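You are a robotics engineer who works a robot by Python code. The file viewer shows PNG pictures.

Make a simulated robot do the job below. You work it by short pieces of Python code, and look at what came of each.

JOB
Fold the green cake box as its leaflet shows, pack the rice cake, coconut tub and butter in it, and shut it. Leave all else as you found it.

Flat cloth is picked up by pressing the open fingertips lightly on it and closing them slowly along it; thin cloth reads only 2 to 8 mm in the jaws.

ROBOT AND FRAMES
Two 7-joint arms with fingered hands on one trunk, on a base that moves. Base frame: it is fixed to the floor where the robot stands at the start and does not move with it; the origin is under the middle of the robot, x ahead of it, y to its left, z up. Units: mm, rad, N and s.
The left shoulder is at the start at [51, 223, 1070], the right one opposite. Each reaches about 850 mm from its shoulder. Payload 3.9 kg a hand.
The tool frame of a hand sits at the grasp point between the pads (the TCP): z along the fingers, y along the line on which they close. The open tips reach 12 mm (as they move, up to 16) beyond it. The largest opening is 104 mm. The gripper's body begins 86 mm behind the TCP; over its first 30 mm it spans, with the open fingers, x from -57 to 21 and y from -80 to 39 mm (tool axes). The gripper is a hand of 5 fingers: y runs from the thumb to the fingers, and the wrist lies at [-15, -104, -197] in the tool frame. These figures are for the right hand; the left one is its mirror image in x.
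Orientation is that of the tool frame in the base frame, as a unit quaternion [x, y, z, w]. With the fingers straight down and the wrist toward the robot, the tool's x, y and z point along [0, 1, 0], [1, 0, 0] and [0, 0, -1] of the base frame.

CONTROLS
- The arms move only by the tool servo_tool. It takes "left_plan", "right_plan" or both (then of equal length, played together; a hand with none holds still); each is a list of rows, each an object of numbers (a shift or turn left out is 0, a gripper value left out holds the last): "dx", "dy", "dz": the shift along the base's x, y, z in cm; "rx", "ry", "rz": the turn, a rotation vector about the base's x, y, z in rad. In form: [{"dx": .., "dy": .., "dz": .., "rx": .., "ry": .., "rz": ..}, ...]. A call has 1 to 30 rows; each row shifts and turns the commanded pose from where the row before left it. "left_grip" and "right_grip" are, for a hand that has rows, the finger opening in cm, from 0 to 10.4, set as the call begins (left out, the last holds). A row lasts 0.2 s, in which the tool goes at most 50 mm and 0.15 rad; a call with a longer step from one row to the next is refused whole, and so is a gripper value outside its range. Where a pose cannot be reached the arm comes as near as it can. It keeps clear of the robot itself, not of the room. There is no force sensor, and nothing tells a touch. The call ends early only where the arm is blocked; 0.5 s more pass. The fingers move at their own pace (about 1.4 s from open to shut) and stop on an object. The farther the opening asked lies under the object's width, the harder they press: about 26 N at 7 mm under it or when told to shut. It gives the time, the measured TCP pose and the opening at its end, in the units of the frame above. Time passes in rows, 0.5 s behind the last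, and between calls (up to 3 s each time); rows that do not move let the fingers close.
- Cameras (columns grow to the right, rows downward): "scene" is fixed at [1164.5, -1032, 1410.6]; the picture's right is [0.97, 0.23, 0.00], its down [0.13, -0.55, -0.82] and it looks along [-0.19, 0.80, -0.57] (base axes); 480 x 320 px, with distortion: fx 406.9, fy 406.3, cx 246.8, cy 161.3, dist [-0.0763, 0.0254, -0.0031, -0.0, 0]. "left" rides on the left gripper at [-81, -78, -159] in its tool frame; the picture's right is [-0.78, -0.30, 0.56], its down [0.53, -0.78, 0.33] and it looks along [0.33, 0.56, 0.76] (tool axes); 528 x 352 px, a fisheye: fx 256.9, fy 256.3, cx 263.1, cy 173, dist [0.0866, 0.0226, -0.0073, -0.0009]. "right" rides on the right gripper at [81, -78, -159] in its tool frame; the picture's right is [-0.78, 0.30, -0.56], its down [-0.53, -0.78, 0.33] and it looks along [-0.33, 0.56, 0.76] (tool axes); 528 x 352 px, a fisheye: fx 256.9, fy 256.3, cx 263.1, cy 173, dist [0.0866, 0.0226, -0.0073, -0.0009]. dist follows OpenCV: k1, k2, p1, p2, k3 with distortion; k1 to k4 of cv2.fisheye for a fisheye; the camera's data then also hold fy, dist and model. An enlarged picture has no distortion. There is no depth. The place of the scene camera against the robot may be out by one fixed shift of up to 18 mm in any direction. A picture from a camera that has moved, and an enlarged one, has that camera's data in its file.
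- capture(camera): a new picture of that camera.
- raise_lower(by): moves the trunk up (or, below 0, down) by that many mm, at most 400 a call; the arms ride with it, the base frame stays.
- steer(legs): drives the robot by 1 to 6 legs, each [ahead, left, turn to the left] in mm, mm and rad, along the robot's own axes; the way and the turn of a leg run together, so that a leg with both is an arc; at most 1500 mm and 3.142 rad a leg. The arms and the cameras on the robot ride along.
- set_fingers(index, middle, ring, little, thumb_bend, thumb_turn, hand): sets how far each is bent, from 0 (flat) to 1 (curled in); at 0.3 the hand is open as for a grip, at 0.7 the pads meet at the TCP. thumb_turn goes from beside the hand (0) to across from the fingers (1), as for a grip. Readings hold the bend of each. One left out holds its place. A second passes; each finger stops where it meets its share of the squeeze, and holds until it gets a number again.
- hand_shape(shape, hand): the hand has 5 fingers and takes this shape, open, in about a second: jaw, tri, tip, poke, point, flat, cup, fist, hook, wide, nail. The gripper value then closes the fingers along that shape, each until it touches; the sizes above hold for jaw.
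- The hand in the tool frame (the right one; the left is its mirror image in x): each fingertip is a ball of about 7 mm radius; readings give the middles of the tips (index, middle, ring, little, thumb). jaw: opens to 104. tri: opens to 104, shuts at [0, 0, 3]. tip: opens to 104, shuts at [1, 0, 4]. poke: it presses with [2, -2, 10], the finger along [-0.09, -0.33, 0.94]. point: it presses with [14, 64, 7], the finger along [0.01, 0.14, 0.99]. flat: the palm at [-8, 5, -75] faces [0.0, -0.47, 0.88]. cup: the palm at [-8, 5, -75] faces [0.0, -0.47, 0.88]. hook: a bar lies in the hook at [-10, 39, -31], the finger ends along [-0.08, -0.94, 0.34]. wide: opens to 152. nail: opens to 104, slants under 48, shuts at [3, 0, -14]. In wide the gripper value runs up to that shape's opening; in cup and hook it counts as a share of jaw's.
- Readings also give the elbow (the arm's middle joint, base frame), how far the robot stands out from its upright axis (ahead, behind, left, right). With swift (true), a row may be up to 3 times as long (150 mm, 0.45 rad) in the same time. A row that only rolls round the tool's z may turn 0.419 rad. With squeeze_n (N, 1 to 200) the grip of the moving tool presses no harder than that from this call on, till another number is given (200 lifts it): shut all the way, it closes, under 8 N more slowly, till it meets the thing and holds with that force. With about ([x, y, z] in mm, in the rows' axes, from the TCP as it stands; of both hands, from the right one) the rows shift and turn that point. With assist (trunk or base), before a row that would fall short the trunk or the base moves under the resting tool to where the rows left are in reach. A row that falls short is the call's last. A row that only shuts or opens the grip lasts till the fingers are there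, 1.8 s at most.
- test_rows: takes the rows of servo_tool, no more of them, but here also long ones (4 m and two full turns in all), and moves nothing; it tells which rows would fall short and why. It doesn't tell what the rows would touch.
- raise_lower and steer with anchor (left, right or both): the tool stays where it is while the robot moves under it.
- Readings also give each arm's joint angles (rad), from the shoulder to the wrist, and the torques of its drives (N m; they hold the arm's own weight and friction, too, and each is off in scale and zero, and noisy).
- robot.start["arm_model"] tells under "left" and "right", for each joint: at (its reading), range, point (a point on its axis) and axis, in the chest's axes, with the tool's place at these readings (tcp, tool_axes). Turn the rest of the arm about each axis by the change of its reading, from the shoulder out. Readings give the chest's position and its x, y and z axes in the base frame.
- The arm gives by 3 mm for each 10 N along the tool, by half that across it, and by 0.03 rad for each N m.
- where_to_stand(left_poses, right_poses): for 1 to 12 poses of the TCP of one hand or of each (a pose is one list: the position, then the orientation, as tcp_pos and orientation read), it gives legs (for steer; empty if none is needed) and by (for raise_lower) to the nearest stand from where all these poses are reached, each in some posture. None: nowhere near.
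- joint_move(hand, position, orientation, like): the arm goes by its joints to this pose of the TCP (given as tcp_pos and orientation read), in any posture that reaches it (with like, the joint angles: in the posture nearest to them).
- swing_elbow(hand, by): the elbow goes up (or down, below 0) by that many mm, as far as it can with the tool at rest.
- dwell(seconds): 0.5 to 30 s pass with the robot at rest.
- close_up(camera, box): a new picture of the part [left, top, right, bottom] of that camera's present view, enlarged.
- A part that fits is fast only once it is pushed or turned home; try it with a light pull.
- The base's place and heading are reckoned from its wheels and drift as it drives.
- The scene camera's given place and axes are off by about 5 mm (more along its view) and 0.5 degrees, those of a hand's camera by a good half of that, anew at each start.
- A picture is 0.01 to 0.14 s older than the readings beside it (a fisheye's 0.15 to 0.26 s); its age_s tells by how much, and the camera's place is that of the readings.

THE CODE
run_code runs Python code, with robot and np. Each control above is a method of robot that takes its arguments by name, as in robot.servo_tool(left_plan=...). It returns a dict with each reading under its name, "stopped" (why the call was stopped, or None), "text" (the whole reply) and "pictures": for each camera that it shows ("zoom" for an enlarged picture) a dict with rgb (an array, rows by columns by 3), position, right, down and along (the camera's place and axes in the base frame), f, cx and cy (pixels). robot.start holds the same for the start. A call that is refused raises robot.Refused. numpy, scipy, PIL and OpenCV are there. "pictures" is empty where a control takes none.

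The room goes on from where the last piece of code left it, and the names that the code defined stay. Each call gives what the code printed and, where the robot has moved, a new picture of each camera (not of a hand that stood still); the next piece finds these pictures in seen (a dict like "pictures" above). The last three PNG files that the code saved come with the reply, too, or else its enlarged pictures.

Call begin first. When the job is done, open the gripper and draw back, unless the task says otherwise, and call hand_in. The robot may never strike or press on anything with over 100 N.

Request:
begin()

```text
The code runs in /workdir/runs/start0.
clock: 0.0
left_tcp_pos: [522.6, 115.5, 921.1]
left_orientation: [0.707, 0.708, 0.0, -0.002]
left_finger_gap: 104.0
left_shape: jaw
left_bend: [0.3, 0.3, 0.3, 0.3, 0.3, 0.97]
left_fingertips: [[-5.5, 58.2, 3.2], [10.9, 59.2, 3.8], [27.9, 59.7, -0.6], [43.1, 57.1, -19.0], [-0.2, -58.5, 1.4]]
left_joint angles: [1.1, 0.328, -0.607, 1.976, 0.492, -2.011, 0.759]
left_joint torques: [18.7, -0.45, 4.15, 3.32, -0.38, 0.52, 0.04]
left_elbow: [315.3, 319.7, 903.5]
right_tcp_pos: [381.1, -310.4, 999.2]
right_orientation: [0.707, 0.707, -0.001, 0.0]
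right_finger_gap: 103.8
right_shape: jaw
right_bend: [0.3, 0.3, 0.3, 0.3, 0.3, 0.97]
right_fingertips: [[6.2, 57.7, 2.1], [-11.6, 59.0, 4.4], [-27.9, 58.7, 0.1], [-43.0, 57.1, -18.5], [0.2, -58.6, 2.1]]
right_joint angles: [0.269, 1.904, 0.246, 2.358, 1.573, -1.161, 0.915]
right_joint torques: [5.31, 10.31, 4.94, -2.75, -0.76, 0.45, -0.11]
right_elbow: [53.7, -531.9, 1182.3]
trunk travel left (down, up): [-192.0, 199.0]
robot x, y, heading: [1.3, -1.5, 0.001]
stands out: [598.0, 418.0, 389.0, 610.0]
chest position: [11.9, -1.4, 1075.1]
chest axes: [[0.9897, 0.0002, -0.1429], [0.0, 1.0, 0.0012], [0.1429, -0.0012, 0.9897]]
at 0 s; pictures: scene, right, left
```

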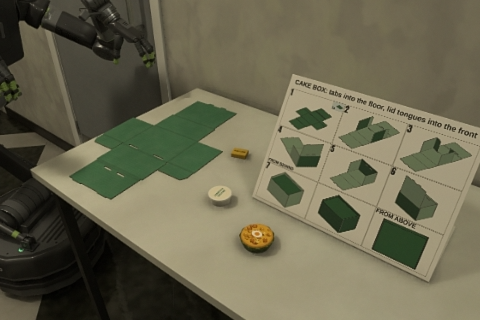

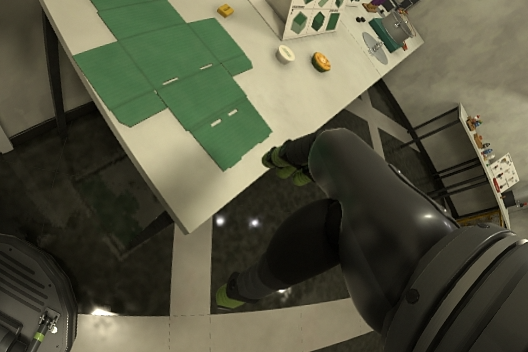

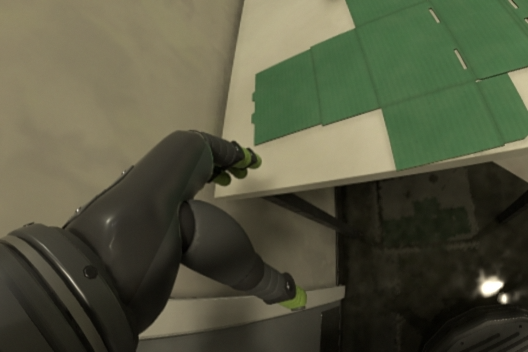

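```python
from PIL import Image
import json
def sv(a,name): Image.fromarray(a).save(name)
r=robot.close_up(camera='scene', box=[250,60,480,290])
z=r['pictures']['zoom']; print(z['rgb'].shape); sv(z['rgb'],'leaf.png')
print({k:v for k,v in z.items() if k!='rgb'})
r=robot.close_up(camera='scene', box=[60,85,290,265])
z=r['pictures']['zoom']; sv(z['rgb'],'blank.png')
print(robot.start.keys())
print(robot.start['arm_model'])
for k,p in robot.start['pictures'].items(): print(k,{a:b for a,b in p.items() if a!='rgb'})
```

```text
(320, 480, 3)
{'position': array([ 1164.5, -1032. ,  1410.6]), 'right': array([0.9739, 0.2268, 0.    ]), 'down': array([ 0.1283, -0.5507, -0.8248]), 'along': array([-0.1871,  0.8033, -0.5654]), 'f': 548.6, 'cx': 132.5, 'cy': 139.6, 'age_s': 0.032}
dict_keys(['stopped', 'text', 'clock', 'left_tcp_pos', 'left_orientation', 'left_finger_gap', 'left_shape', 'left_bend', 'left_fingertips', 'left_joint angles', 'left_joint torques', 'left_elbow', 'right_tcp_pos', 'right_orientation', 'right_finger_gap', 'right_shape', 'right_bend', 'right_fingertips', 'right_joint angles', 'right_joint torques', 'right_elbow', 'trunk travel left (down, up)', 'robot x, y, heading', 'stands out', 'chest position', 'chest axes', 'pictures', 'arm_model'])
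{'left': {'at': [1.09938, 0.32865, -0.60685, 1.97571, 0.49148, -2.00975, 0.75974], 'range': [[-1.15192, 2.96706], [-0.40143, 2.56563], [-2.56563, 2.56563], [0.03491, 2.51327], [-2.86234, 2.86234], [-2.00713, 2.00713], [-3.00197, 3.00197]], 'point': [[38.9, 154.8, 0.3], [38.9, 224.3, 0.2], [121.8, 256.0, -42.0], [326.0, 319.1, -127.5], [361.3, 260.5, -56.1], [394.3, 132.6, 101.4], [433.4, 132.5, 62.7]], 'axis': [[-0.0002, -1.0, 0.0012], [0.4533, 0.001, 0.8913], [-0.8437, -0.3222, 0.4295], [-0.0223, -0.7782, -0.6276], [-0.1606, 0.6224, -0.7661], [-0.4853, -0.7256, -0.4878], [-0.7097, 0.0011, 0.7045]], 'slides': [False, False, False, False, False, False, False], 'tcp': [525.9, 117.3, -78.9], 'tool_axes': [[0.0001, 1.0, -0.0014], [0.9898, 0.0001, 0.1428], [0.1428, -0.0014, -0.9898]]}, 'right': {'at': [0.26878, 1.90415, 0.24679, 2.35759, 1.57184, -1.16047, 0.91368], 'range': [[-1.15192, 2.96706], [-0.40143, 2.56563], [-2.56563, 2.56563], [0.03491, 2.51327], [-2.86234, 2.86234], [-2.00713, 2.00713], [-3.00197, 3.00197]], 'point': [[38.8, -152.2, 0.7], [38.8, -221.8, 0.8], [30.2, -314.6, 31.9], [27.7, -529.6, 114.1], [104.4, -471.6, 136.5], [243.9, -322.4, 160.2], [283.0, -322.5, 121.5]], 'axis': [[-0.0002, -1.0, 0.0012], [-0.9639, -0.0002, -0.2664], [-0.0874, -0.9445, 0.3165], [-0.4795, 0.3184, 0.8177], [0.6784, 0.7256, 0.1153], [0.5572, -0.6104, 0.5631], [0.7098, -0.002, -0.7044]], 'slides': [False, False, False, False, False, False, False], 'tcp': [375.5, -307.8, -20.1], 'tool_axes': [[0.001, 1.0, -0.0017], [0.9897, -0.0008, 0.1429], [0.1429, -0.0019, -0.9897]]}}
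scene {'position': array([ 1164.5, -1032. ,  1410.6]), 'right': array([0.9739, 0.2268, 0.    ]), 'down': array([ 0.1283, -0.5507, -0.8248]), 'along': array([-0.1871,  0.8033, -0.5654]), 'f': 406.9, 'cx': 246.8, 'cy': 161.3, 'fy': 406.3, 'dist': array([-0.0763,  0.0254, -0.0031, -0.    ,  0.    ]), 'model': 'radial', 'age_s': 0.032}
right {'position': array([ 305.4, -228.8, 1159.8]), 'right': array([ 0.2949, -0.7764,  0.5569]), 'down': array([-0.7778, -0.5336, -0.3322]), 'along': array([ 0.5551, -0.3352, -0.7613]), 'f': 256.9, 'cx': 263.1, 'cy': 173.0, 'fy': 256.3, 'dist': array([ 0.0866,  0.0226, -0.0073, -0.0009]), 'model': 'fisheye', 'age_s': 0.181}
left {'position': array([ 444.4,   33.4, 1079.8]), 'right': array([-0.2968, -0.7759, -0.5566]), 'down': array([-0.7769,  0.5352, -0.3315]), 'along': array([ 0.5552,  0.3341, -0.7617]), 'f': 256.9, 'cx': 263.1, 'cy': 173.0, 'fy': 256.3, 'dist': array([ 0.0866,  0.0226, -0.0073, -0.0009]), 'model': 'fisheye', 'age_s': 0.209}
at 0 s; pictures: leaf.png, blank.png
```

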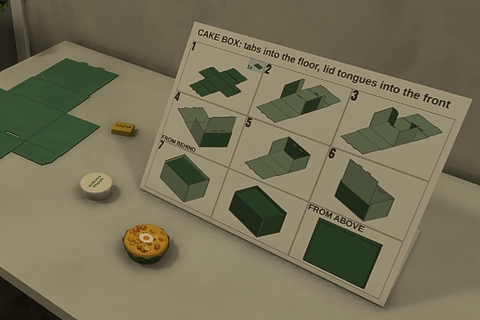

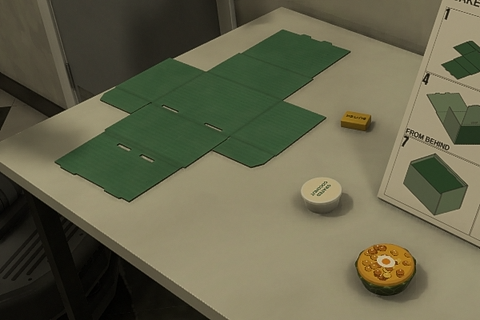

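```python
def zoom(cam,box,name,scale=2):
    r=robot.close_up(camera=cam, box=box)
    z=r['pictures']['zoom']
    im=Image.fromarray(z['rgb'])
    if scale!=1: im=im.resize((im.width*scale,im.height*scale),Image.LANCZOS)
    im.save(name); return z
zoom('scene',[280,83,355,138],'a.png')
zoom('scene',[330,100,410,155],'b.png')
zoom('scene',[393,117,475,175],'c.png')
```

```text
at 0 s; pictures: a.png, b.png, c.png
```

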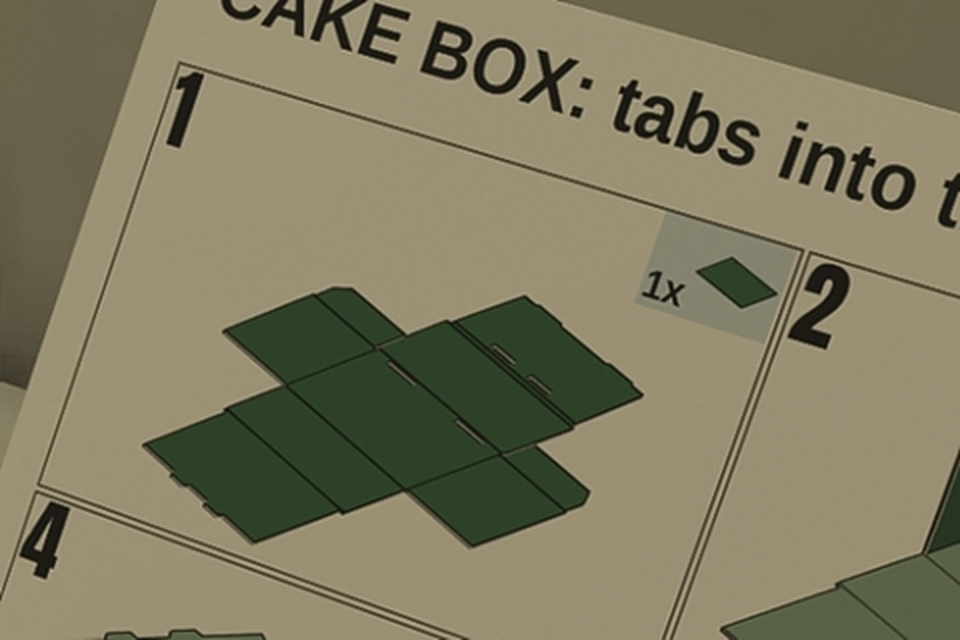

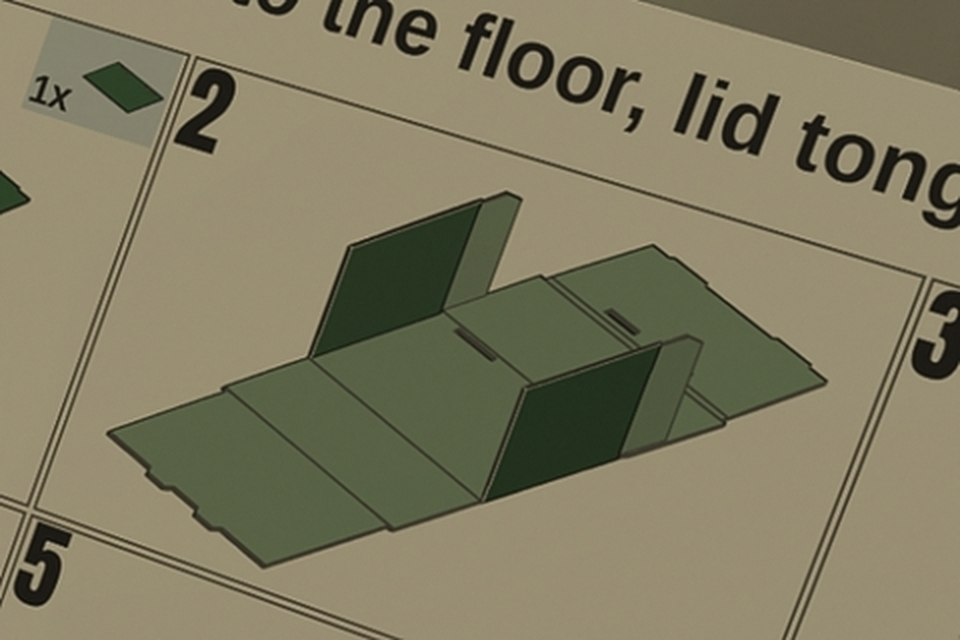

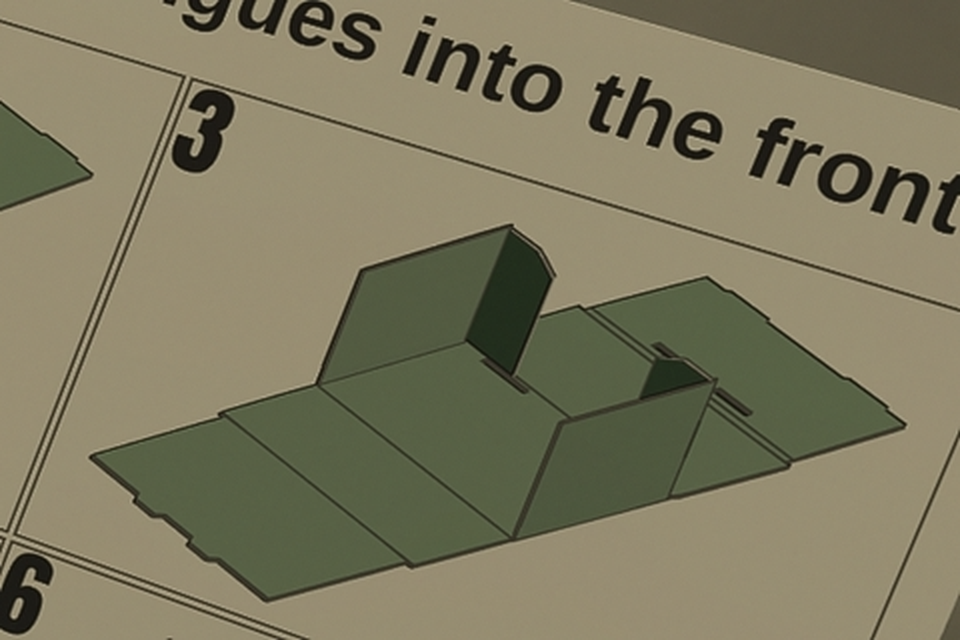

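```python
zoom('scene',[262,120,342,175],'a.png')
zoom('scene',[315,140,395,195],'b.png')
zoom('scene',[375,163,465,225],'c.png')
```

```text
at 0 s; pictures: a.png, b.png, c.png
```

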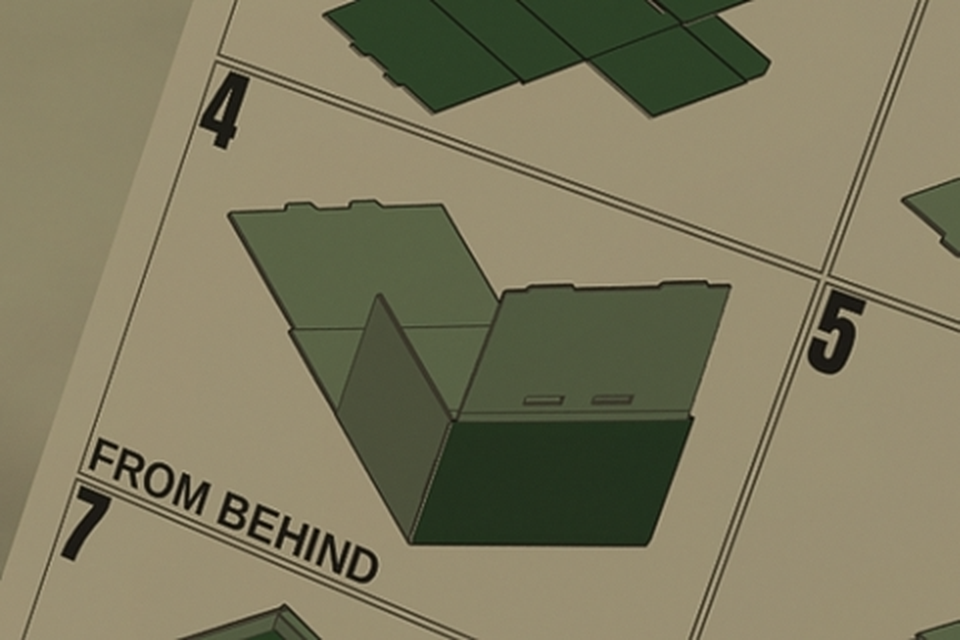

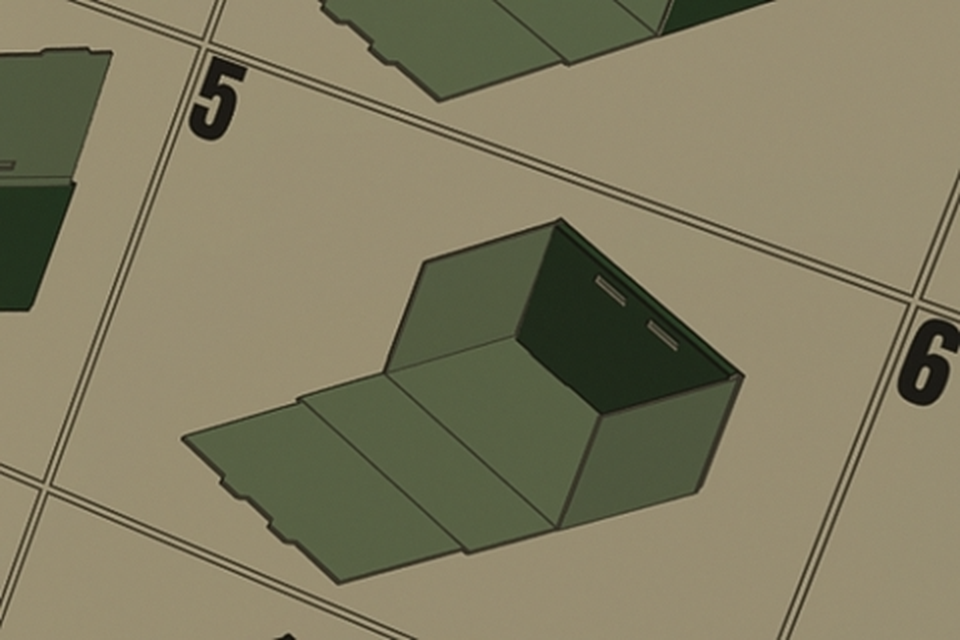

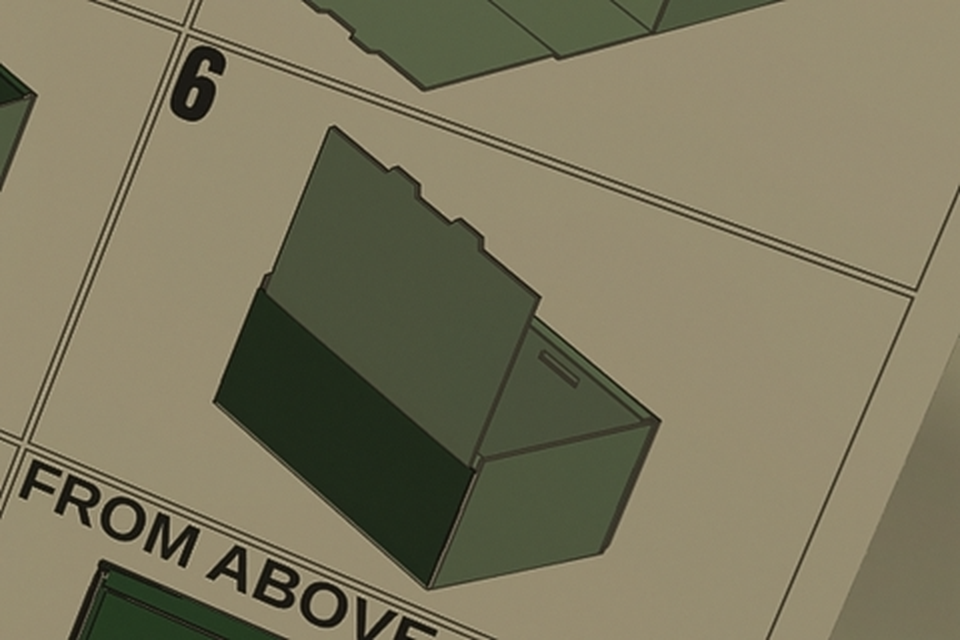

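```python
zoom('scene',[245,155,329,212],'a.png')
zoom('scene',[300,182,384,240],'b.png')
zoom('scene',[350,203,455,277],'c.png')
```

```text
at 0 s; pictures: a.png, b.png, c.png
```

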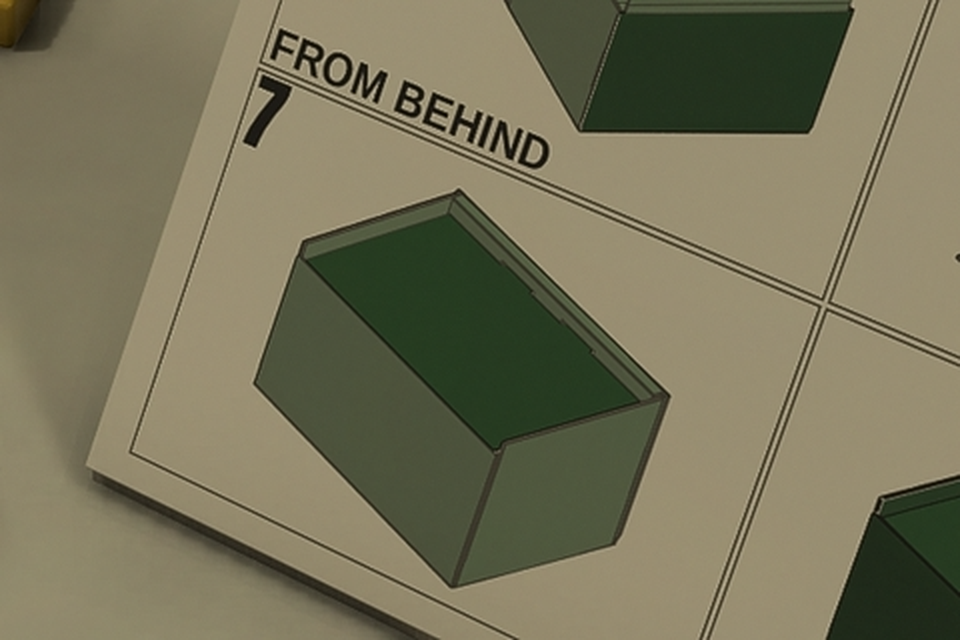

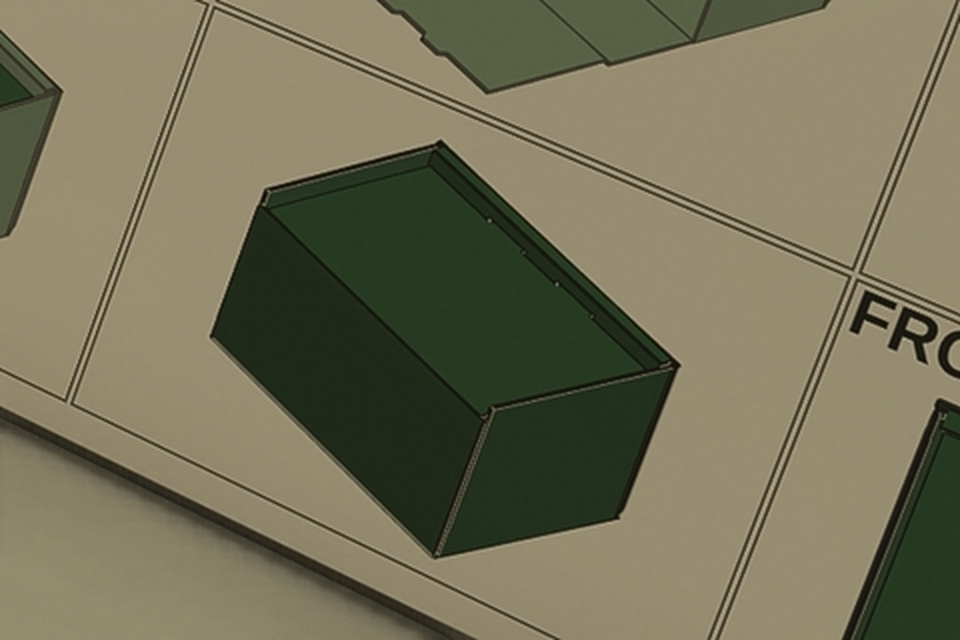

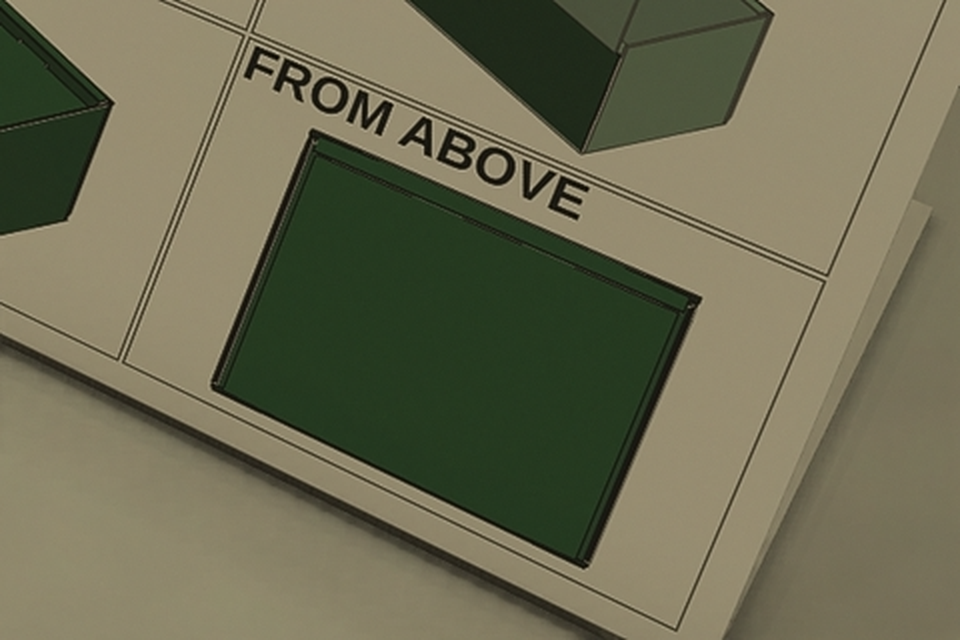

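```python
import cv2
from scipy.spatial.transform import Rotation as Rot
def ray(p,u,v):
    u=np.atleast_1d(u).astype(float); v=np.atleast_1d(v).astype(float)
    pts=np.stack([u,v],-1).reshape(-1,1,2)
    K=np.array([[p['f'],0,p['cx']],[0,p.get('fy',p['f']),p['cy']],[0,0,1.]])
    m=p.get('model')
    if m=='fisheye': n=cv2.fisheye.undistortPoints(pts,K,np.array(p['dist'],float)).reshape(-1,2)
    elif m=='radial': n=cv2.undistortPoints(pts,K,np.array(p['dist'],float)).reshape(-1,2)
    else: n=cv2.undistortPoints(pts,K,np.zeros(5)).reshape(-1,2)
    d=n[:,:1]*p['right']+n[:,1:2]*p['down']+p['along']
    d/=np.linalg.norm(d,axis=1,keepdims=True)
    return d[0] if len(d)==1 else d
def proj(p,X):
    X=np.atleast_2d(np.array(X,float))-p['position']
    c=np.stack([X@p['right'],X@p['down'],X@p['along']],-1)
    m=p.get('model'); f=p['f']; fy=p.get('fy',f)
    if m=='fisheye':
        r=np.hypot(c[:,0],c[:,1]); th=np.arctan2(r,c[:,2]); k=p['dist']
        td=th*(1+k[0]*th**2+k[1]*th**4+k[2]*th**6+k[3]*th**8)
        s=td/np.maximum(r,1e-9); x=c[:,0]*s; y=c[:,1]*s
    else:
        x=c[:,0]/c[:,2]; y=c[:,1]/c[:,2]
        if m=='radial':
            k1,k2,p1,p2,k3=p['dist']; r2=x*x+y*y; g=1+k1*r2+k2*r2**2+k3*r2**3
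            x,y=x*g+2*p1*x*y+p2*(r2+2*x*x), y*g+p1*(r2+2*y*y)+2*p2*x*y
    o=np.stack([f*x+p['cx'],fy*y+p['cy']],-1)
    return o[0] if len(o)==1 else o
def onz(p,u,v,z):
    d=ray(p,u,v); return p['position']+d*(z-p['position'][2])/d[2]
def tri(obs):
    A=np.zeros((3,3)); b=np.zeros(3); L=[]
    for p,u,v in obs:
        d=ray(p,u,v); M=np.eye(3)-np.outer(d,d); A+=M; b+=M@p['position']; L.append((M,p['position']))
    X=np.linalg.solve(A,b)
    return X,[round(float(np.linalg.norm(M@(X-o))),1) for M,o in L]
np.set_printoptions(precision=1,suppress=True)
zs=zoom('scene',[62,92,242,212],'a.png')
zr=zoom('right',[60,0,320,180],'b.png')
zl=zoom('left',[240,0,528,192],'c.png')
```

```text
at 0 s; pictures: a.png, b.png, c.png
```

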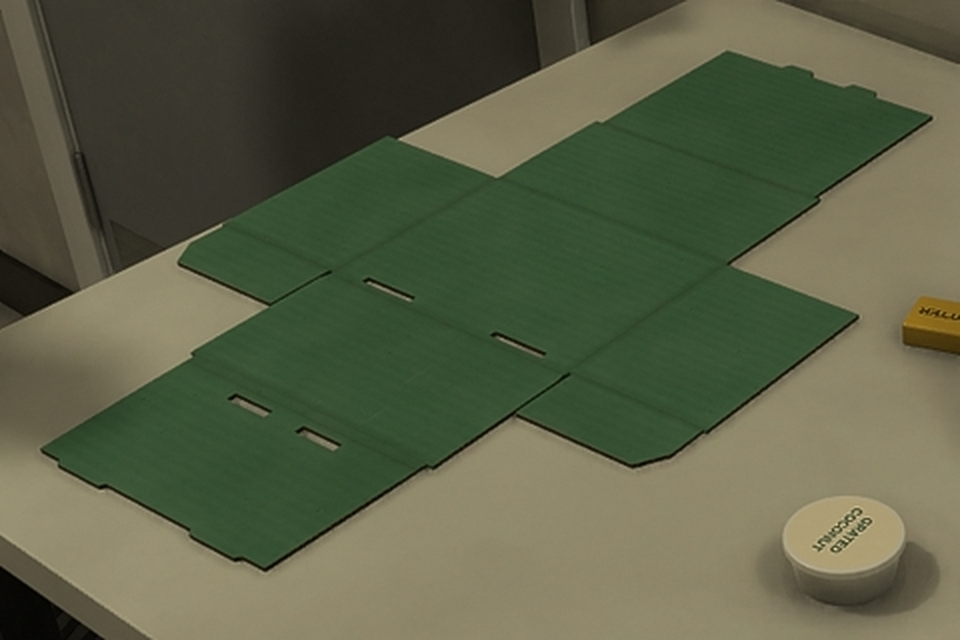

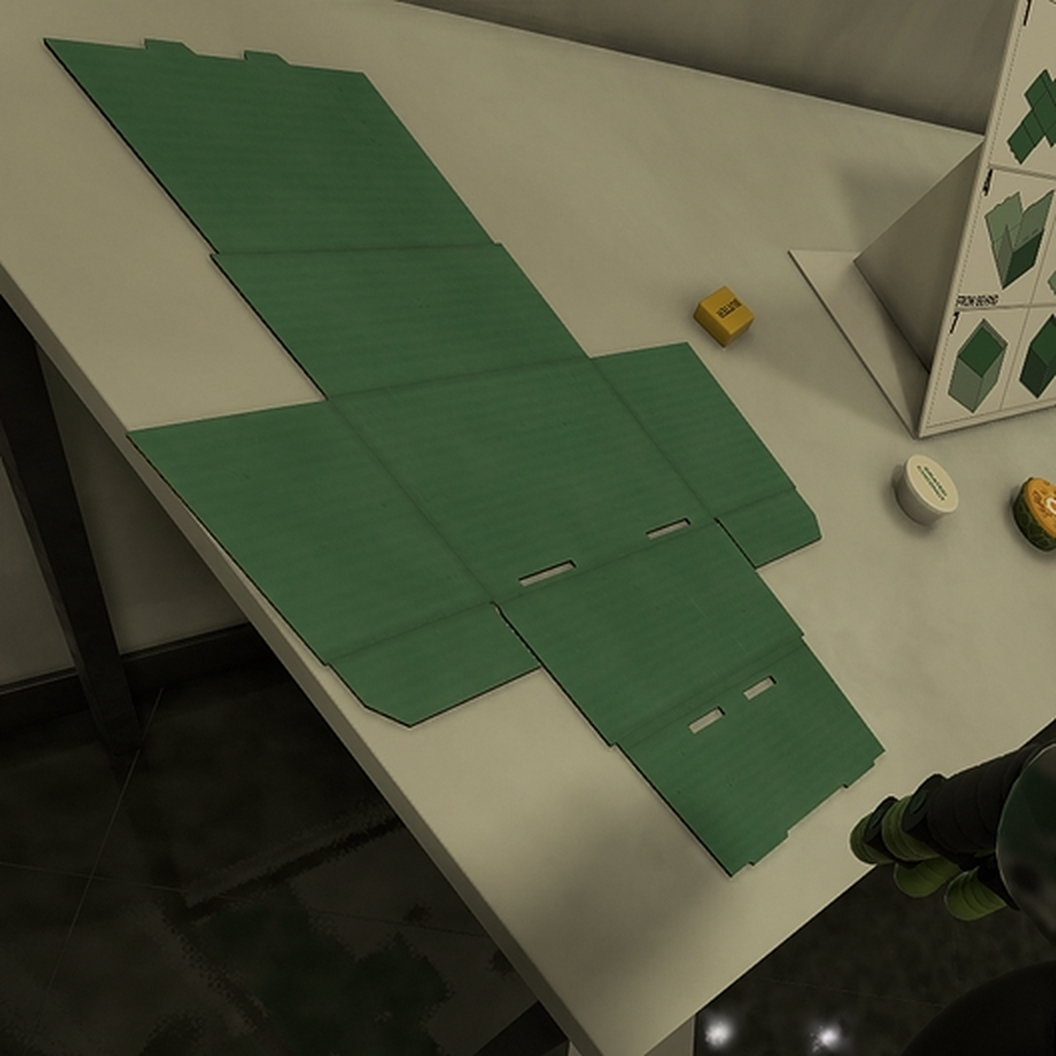

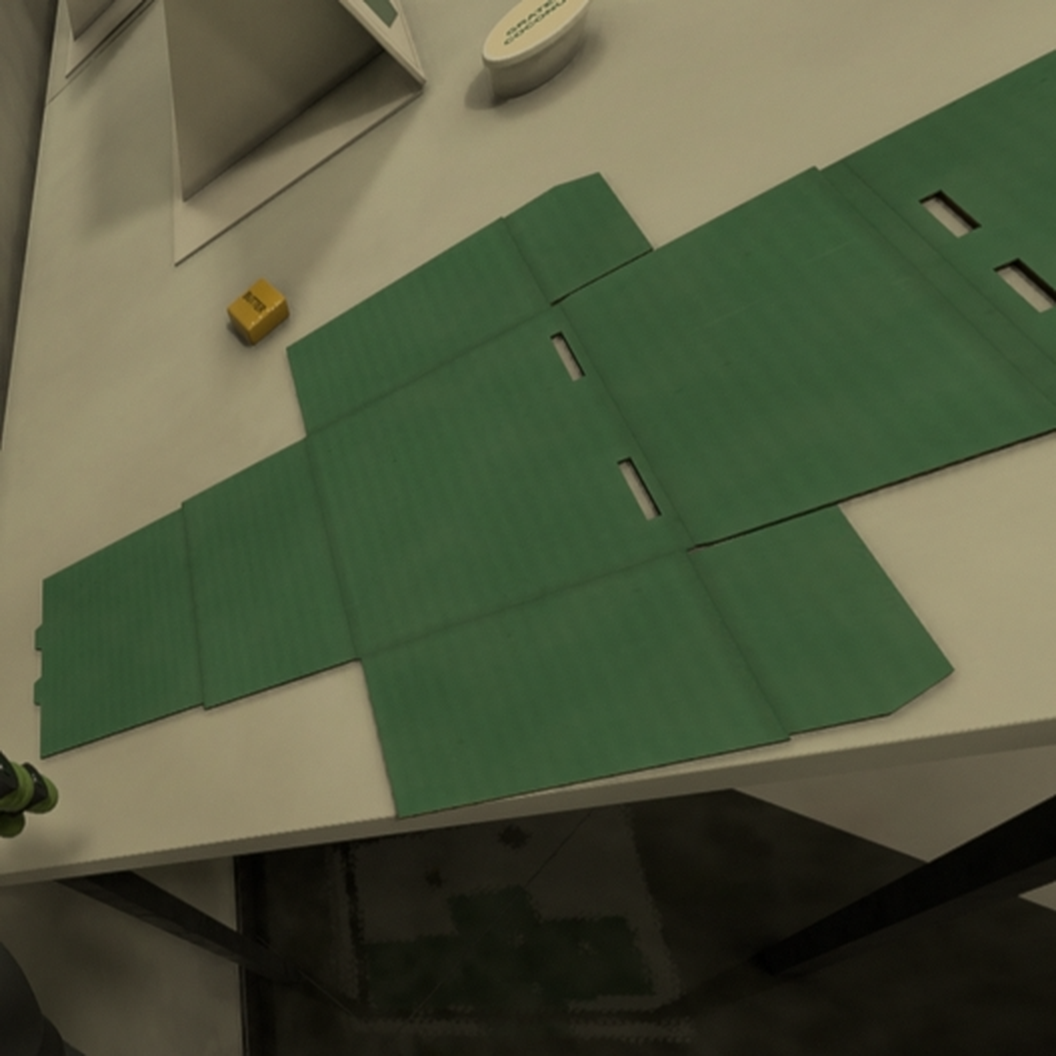

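```python
def h(u,v,s=2): return ((u+.5)/s-.5,(v+.5)/s-.5)
P={'lidA':[(727,51),(46,39),(41,757)],'lidB':[(932,117),(363,72),(44,579)],
'backA':[(597,122),(211,255),(205,709)],'backB':[(819,199),(501,243),(182,503)],
'FA':[(497,178),(327,399),(360,658)],'FB':[(727,263),(590,358),(306,436)],
'sAb':[(388,136),(128,433),(398,817)],'sBb':[(858,316),(688,342),(287,348)],
'sAf':[(222,224),(326,664),(790,740)],'sBf':[(706,432),(794,486),(503,217)],
'earA':[(178,263),(411,724),(954,670)],'earB':[(634,464),(821,538),(598,172)],
'frA':[(192,353),(610,744),None],'frB':[(433,467),(803,634),(815,167)],
'inA':[(41,449),(731,875),None],'inB':[(264,568),(885,750),None],
'FfA':[(330,271),(495,603),(690,549)],'FfB':[(569,374),(716,519),(553,303)]}
for k,v in P.items():
    obs=[(p,*h(*q)) for p,q in zip([zs,zr,zl],v) if q]
    print(k,*tri(obs), tri(obs[1:]) if len(obs)==3 else '')
```

```text
lidA [712.6 157.3 791.8] [4.5, 2.9, 2.6] (array([716.4, 159.2, 785.6]), [1.2, 1.2])
lidB [864.5 101.8 790.1] [4.5, 1.8, 3.6] (array([865.8, 101.3, 787. ]), [1.7, 1.7])
backA [665.8  49.9 790.9] [3.0, 3.3, 2.0] (array([670.7,  51.2, 783.6]), [1.1, 1.1])
backB [825.8  -9.7 789.8] [3.8, 2.9, 3.1] (array([831.2,  -9.9, 783.9]), [1.7, 1.7])
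FA [634.9 -27.4 790.9] [1.9, 3.1, 2.1] (array([639.7, -27. , 783.9]), [0.8, 0.8])
FB [796.6 -87.9 789.6] [3.4, 3.3, 2.6] (array([802.8, -89.1, 783. ]), [1.2, 1.2])
sAb [551.4   3.3 792.4] [2.3, 4.1, 3.0] (array([556.6,   5. , 782.1]), [0.9, 0.9])
sBb [ 881.4 -121.1  788.9] [2.8, 2.5, 3.1] (array([ 886.1, -122.4,  784.4]), [2.0, 2.0])
sAf [ 507.  -110.9  790.7] [3.4, 3.4, 4.5] (array([ 511.4, -111.2,  781.9]), [1.2, 1.2])
sBf [ 836.6 -235.1  787.9] [1.2, 1.7, 1.9] (array([ 839.3, -236.4,  785.4]), [1.4, 1.4])
earA [ 504.1 -153.   790. ] [3.3, 2.5, 4.1] (array([ 507.9, -153.6,  783.1]), [1.0, 1.0])
earB [ 811.9 -269.3  788.2] [1.8, 2.4, 1.9] (array([ 817.1, -272.1,  783.4]), [0.8, 0.8])
frA [ 556.  -232.1  791.8] [0.7, 0.7] 
frB [ 718.9 -291.5  788. ] [1.2, 2.1, 2.4] (array([ 723.7, -293.9,  783.6]), [1.1, 1.1])
inA [ 528.4 -322.5  791.2] [1.9, 1.9] 
inB [ 677.8 -379.3  790.1] [1.2, 1.2] 
FfA [ 589.7 -143.5  790.7] [2.5, 3.4, 3.9] (array([ 595.5, -144.8,  782.3]), [1.1, 1.1])
FfB [ 753. -205.  789.] [1.4, 2.6, 2.4] (array([ 758.9, -207.2,  783.3]), [1.0, 1.0])
at 0 s; pictures: none, as the robot has not moved
```

```python
def ortho(p,z,xr,yr,s=1.0,grid=50):
    # image: up=+x, left=+y
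    xs=np.arange(xr[1],xr[0],-1/s); ys=np.arange(yr[1],yr[0],-1/s)
    X,Y=np.meshgrid(xs,ys,indexing='ij')
    Q=np.stack([X.ravel(),Y.ravel(),np.full(X.size,z)],-1)
    uv=proj(p,Q).astype(np.float32)
    front=((Q-p['position'])@p['along'])>1
    uv[~front]=-10
    im=cv2.remap(p['rgb'],uv[:,0].reshape(X.shape),uv[:,1].reshape(X.shape),cv2.INTER_CUBIC)
    im=np.ascontiguousarray(im)
    if grid:
        for x in range(int(np.ceil(xr[0]/grid))*grid,int(xr[1]),grid):
            r=int((xr[1]-x)*s); cv2.line(im,(0,r),(8,r),(255,255,0),1); cv2.putText(im,str(x),(10,r+4),0,0.4,(255,255,0),1)
        for y in range(int(np.ceil(yr[0]/grid))*grid,int(yr[1]),grid):
            c=int((yr[1]-y)*s); cv2.line(im,(c,0),(c,8),(255,255,0),1); cv2.putText(im,str(y),(c-14,20),0,0.4,(255,255,0),1)
            for x in range(int(np.ceil(xr[0]/grid))*grid,int(xr[1]),grid):
                cv2.circle(im,(c,int((xr[1]-x)*s)),1,(255,255,0),-1)
    return im
S=robot.start['pictures']
sv(ortho(S['scene'],786,(300,1500),(-800,400),0.8,100),'a.png')
sv(ortho(S['right'],781,(300,1500),(-800,400),0.8,100),'b.png')
sv(ortho(S['left'],781,(300,1500),(-800,400),0.8,100),'c.png')
```

```text
at 0 s; pictures: a.png, b.png, c.png
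```

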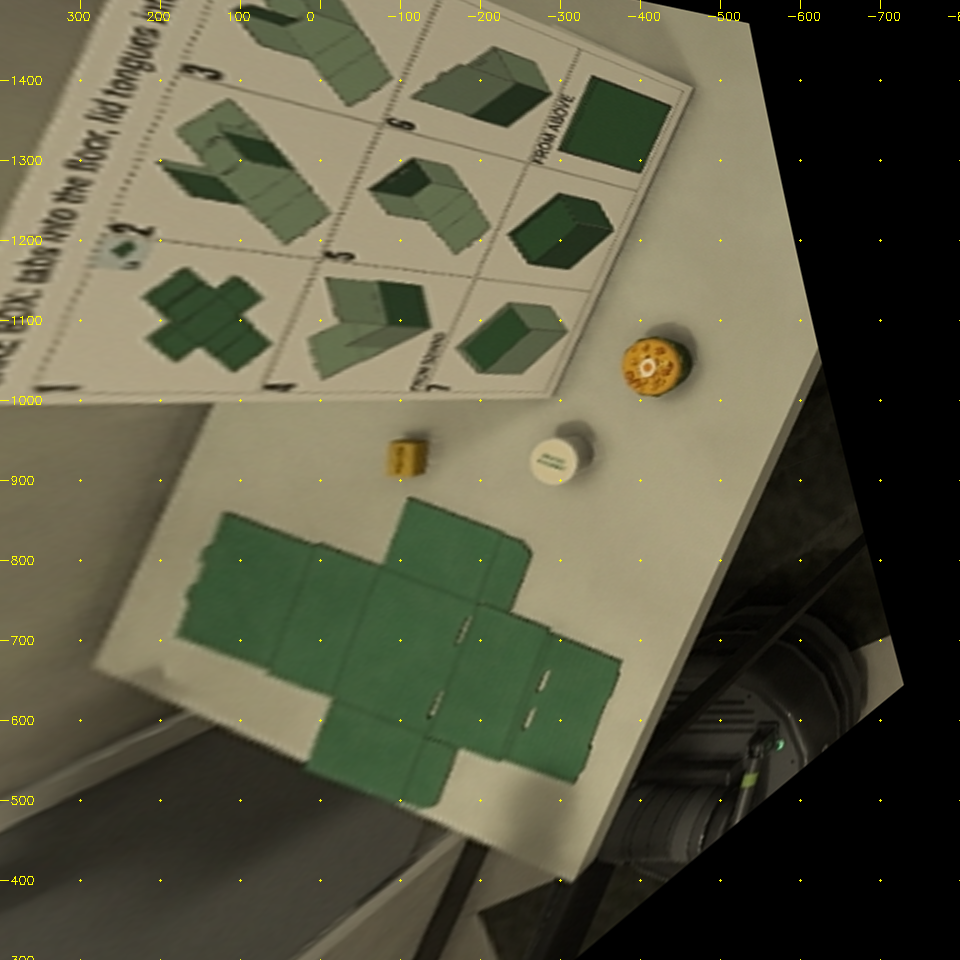

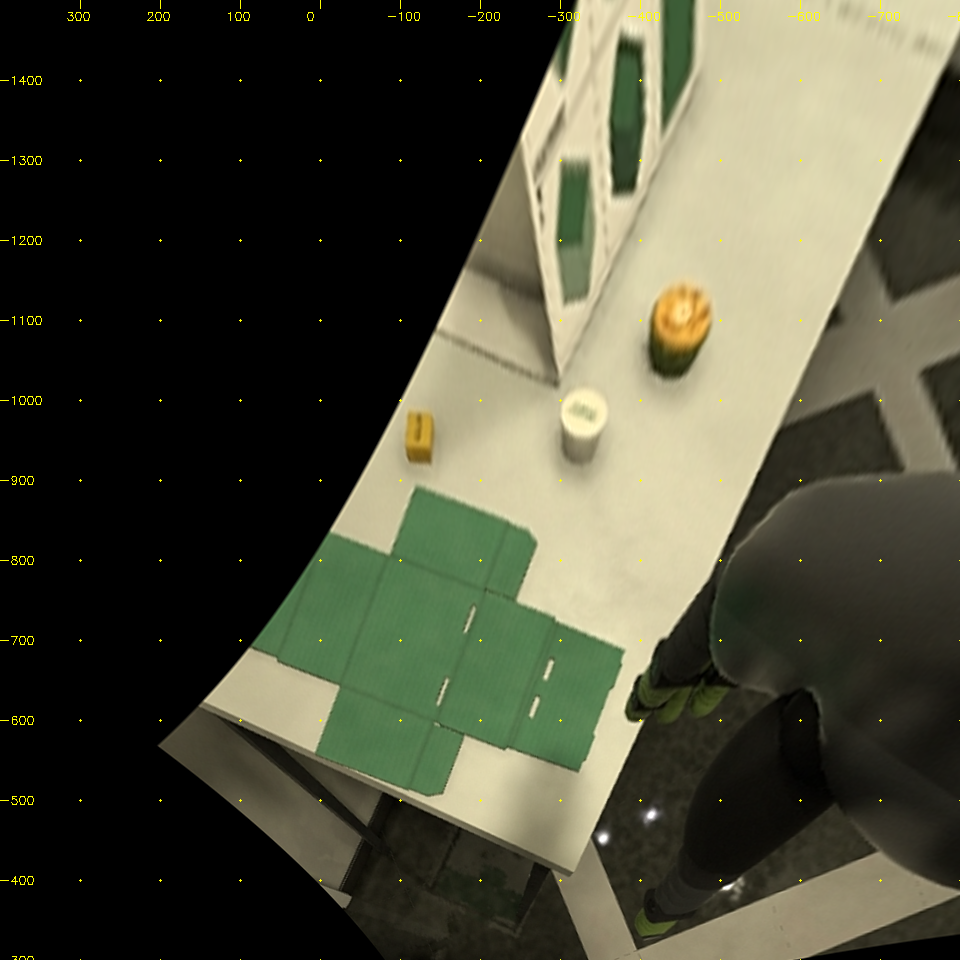

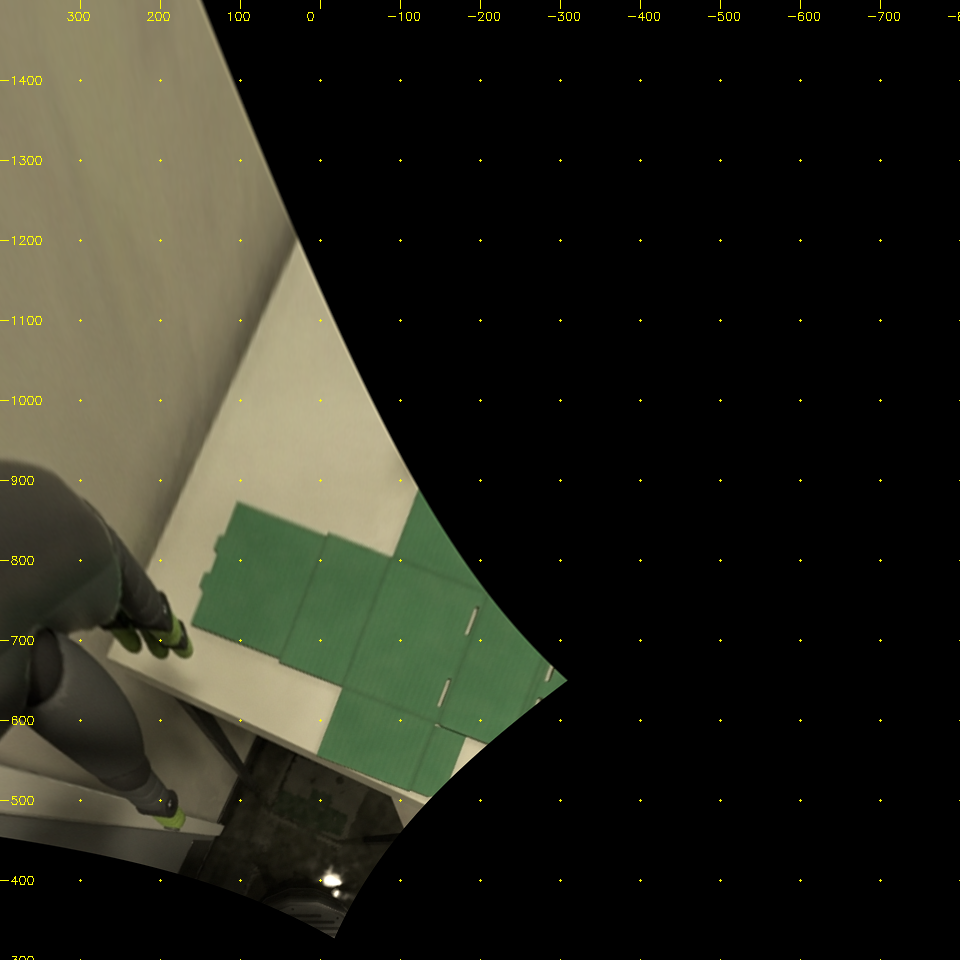

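```python
ST={}
def upd(r):
    for k,v in r.items():
        if k not in('pictures','text'): ST[k]=v
    if r.get('stopped'): print('STOPPED:',r['stopped'])
    return r
upd(robot.start)
def pos(hd): return np.array(ST[hd+'_tcp_pos'],float)
def rot(hd): return Rot.from_quat(ST[hd+'_orientation']).as_matrix()
def tips(hd): return pos(hd)+np.array(ST[hd+'_fingertips'])@rot(hd).T
FK=[]
for b in [0,0.1,0.2,0.3,0.4,0.5,0.6,0.7,0.8,0.9,1.0]:
    r=upd(robot.set_fingers(index=b,middle=b,ring=b,little=b,thumb_bend=0.0,thumb_turn=0.0,hand='right'))
    FK.append((r['right_bend'],r['right_fingertips'])); print(b,r['right_bend'],r['right_fingertips'])
print(r['text'])
```

```text
0 [0.12, 0.0, 0.01, 0.0, 0.05, 0.37] [[9.9, 80.8, -10.6], [-11.1, 106.0, -18.6], [-32.5, 97.5, -23.9], [-53.1, 76.0, -35.9], [84.3, -67.3, -41.7]]
0.1 [0.1, 0.1, 0.1, 0.08, 0.1, 0.01] [[10.2, 86.2, -12.9], [-11.0, 93.1, -7.7], [-31.1, 86.6, -13.9], [-51.2, 70.8, -29.9], [107.9, -43.0, -87.0]]
0.2 [0.2, 0.2, 0.2, 0.19, 0.0, 0.01] [[8.4, 73.3, -3.2], [-11.6, 76.8, 1.6], [-30.0, 74.5, -5.6], [-45.2, 63.6, -25.2], [106.4, -46.3, -89.7]]
0.3 [0.31, 0.3, 0.3, 0.3, 0.0, 0.01] [[5.7, 56.8, 3.2], [-10.9, 59.0, 4.1], [-28.8, 59.1, 0.2], [-42.8, 56.4, -19.4], [106.4, -46.3, -89.7]]
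0.4 [0.3, 0.4, 0.4, 0.39, 0.0, 0.01] [[6.8, 58.6, 2.7], [-10.9, 46.0, 3.8], [-27.9, 46.6, 0.3], [-43.4, 47.7, -15.2], [106.4, -46.3, -89.7]]
0.5 [0.44, 0.5, 0.5, 0.41, 0.0, 0.01] [[6.1, 40.7, 6.7], [-11.7, 33.1, 4.3], [-28.0, 33.6, 0.3], [-45.4, 45.9, -14.7], [106.4, -46.3, -89.7]]
0.6 [0.6, 0.6, 0.6, 0.46, 0.0, 0.01] [[6.5, 19.5, 4.5], [-11.0, 20.7, 3.7], [-28.6, 21.1, 0.6], [-46.0, 39.5, -10.7], [106.4, -46.3, -89.7]]
0.7 [0.7, 0.7, 0.7, 0.54, 0.0, 0.01] [[6.4, 6.8, 4.1], [-10.4, 6.9, 3.8], [-27.2, 7.7, -0.9], [-42.2, 26.0, -8.4], [106.4, -46.3, -89.7]]
0.8 [0.75, 0.79, 0.79, 0.61, 0.0, 0.01] [[5.1, -3.4, -3.0], [-10.4, -8.5, -12.9], [-25.4, -10.9, -17.1], [-40.7, 16.0, -9.2], [106.4, -46.3, -89.7]]
0.9 [0.83, 0.89, 0.89, 0.71, 0.0, 0.01] [[4.2, -14.4, -19.5], [-9.1, -14.2, -37.3], [-23.8, -17.2, -42.2], [-41.2, 4.6, -11.1], [106.4, -46.3, -89.7]]
1.0 [0.9, 1.0, 0.99, 0.72, 0.0, 0.01] [[4.0, -16.8, -38.6], [-9.0, -7.8, -57.2], [-25.4, -11.0, -61.8], [-38.7, 1.0, -11.9], [106.4, -46.3, -89.7]]
clock: 14.3
left_tcp_pos: [522.3, 115.2, 921.2]
left_orientation: [0.707, 0.708, 0.0, -0.002]
left_finger_gap: 104.0
left_shape: jaw
left_bend: [0.3, 0.3, 0.3, 0.3, 0.3, 0.97]
left_fingertips: [[-5.5, 58.2, 3.2], [10.9, 59.2, 3.8], [27.9, 59.7, -0.6], [43.1, 57.1, -19.0], [-0.2, -58.5, 1.4]]
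left_joint angles: [1.1, 0.328, -0.607, 1.976, 0.492, -2.012, 0.759]
left_joint torques: [18.64, 0.1, 4.41, 3.25, -0.33, 0.53, 0.0]
left_elbow: [315.3, 319.7, 903.5]
right_tcp_pos: [379.9, -308.8, 1001.9]
right_orientation: [0.707, 0.707, 0.0, -0.001]
right_finger_gap: 103.4
right_shape: fingers
right_bend: [0.9, 1.0, 0.99, 0.72, 0.0, 0.01]
right_fingertips: [[4.0, -16.8, -38.6], [-9.0, -7.8, -57.2], [-25.4, -11.0, -61.8], [-38.7, 1.0, -11.9], [106.4, -46.3, -89.7]]
right_joint angles: [0.269, 1.909, 0.253, 2.358, 1.58, -1.161, 0.916]
right_joint torques: [4.99, 10.55, 4.98, -2.82, -0.69, 0.41, -0.09]
right_elbow: [54.8, -527.5, 1181.6]
trunk travel left (down, up): [-192.0, 199.0]
robot x, y, heading: [1.3, -1.5, 0.001]
stands out: [598.0, 418.0, 389.0, 610.0]
chest position: [11.9, -1.4, 1075.1]
chest axes: [[0.9897, 0.0002, -0.1429], [0.0, 1.0, 0.0012], [0.1429, -0.0012, 0.9897]]
at 14 s; pictures: scene
```

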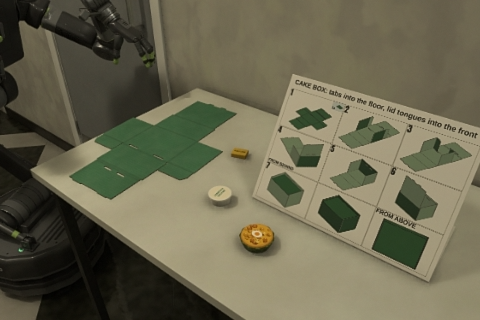

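```python
r=upd(robot.hand_shape(shape='jaw',hand='right'))
print(r['right_bend'],r['right_fingertips'])
sv(ortho(S['right'],0,(-800,2400),(-2600,600),0.25,400),'a.png')
sv(ortho(S['scene'],0,(-800,1200),(-1200,800),0.3,200),'b.png')
```

```text
[0.31, 0.31, 0.31, 0.31, 0.3, 0.94] [[6.2, 58.4, 2.8], [-10.6, 57.5, 4.0], [-28.4, 57.4, 1.0], [-42.8, 56.0, -19.0], [5.0, -60.2, 1.1]]
at 15 s; pictures: scene, a.png, b.png
```

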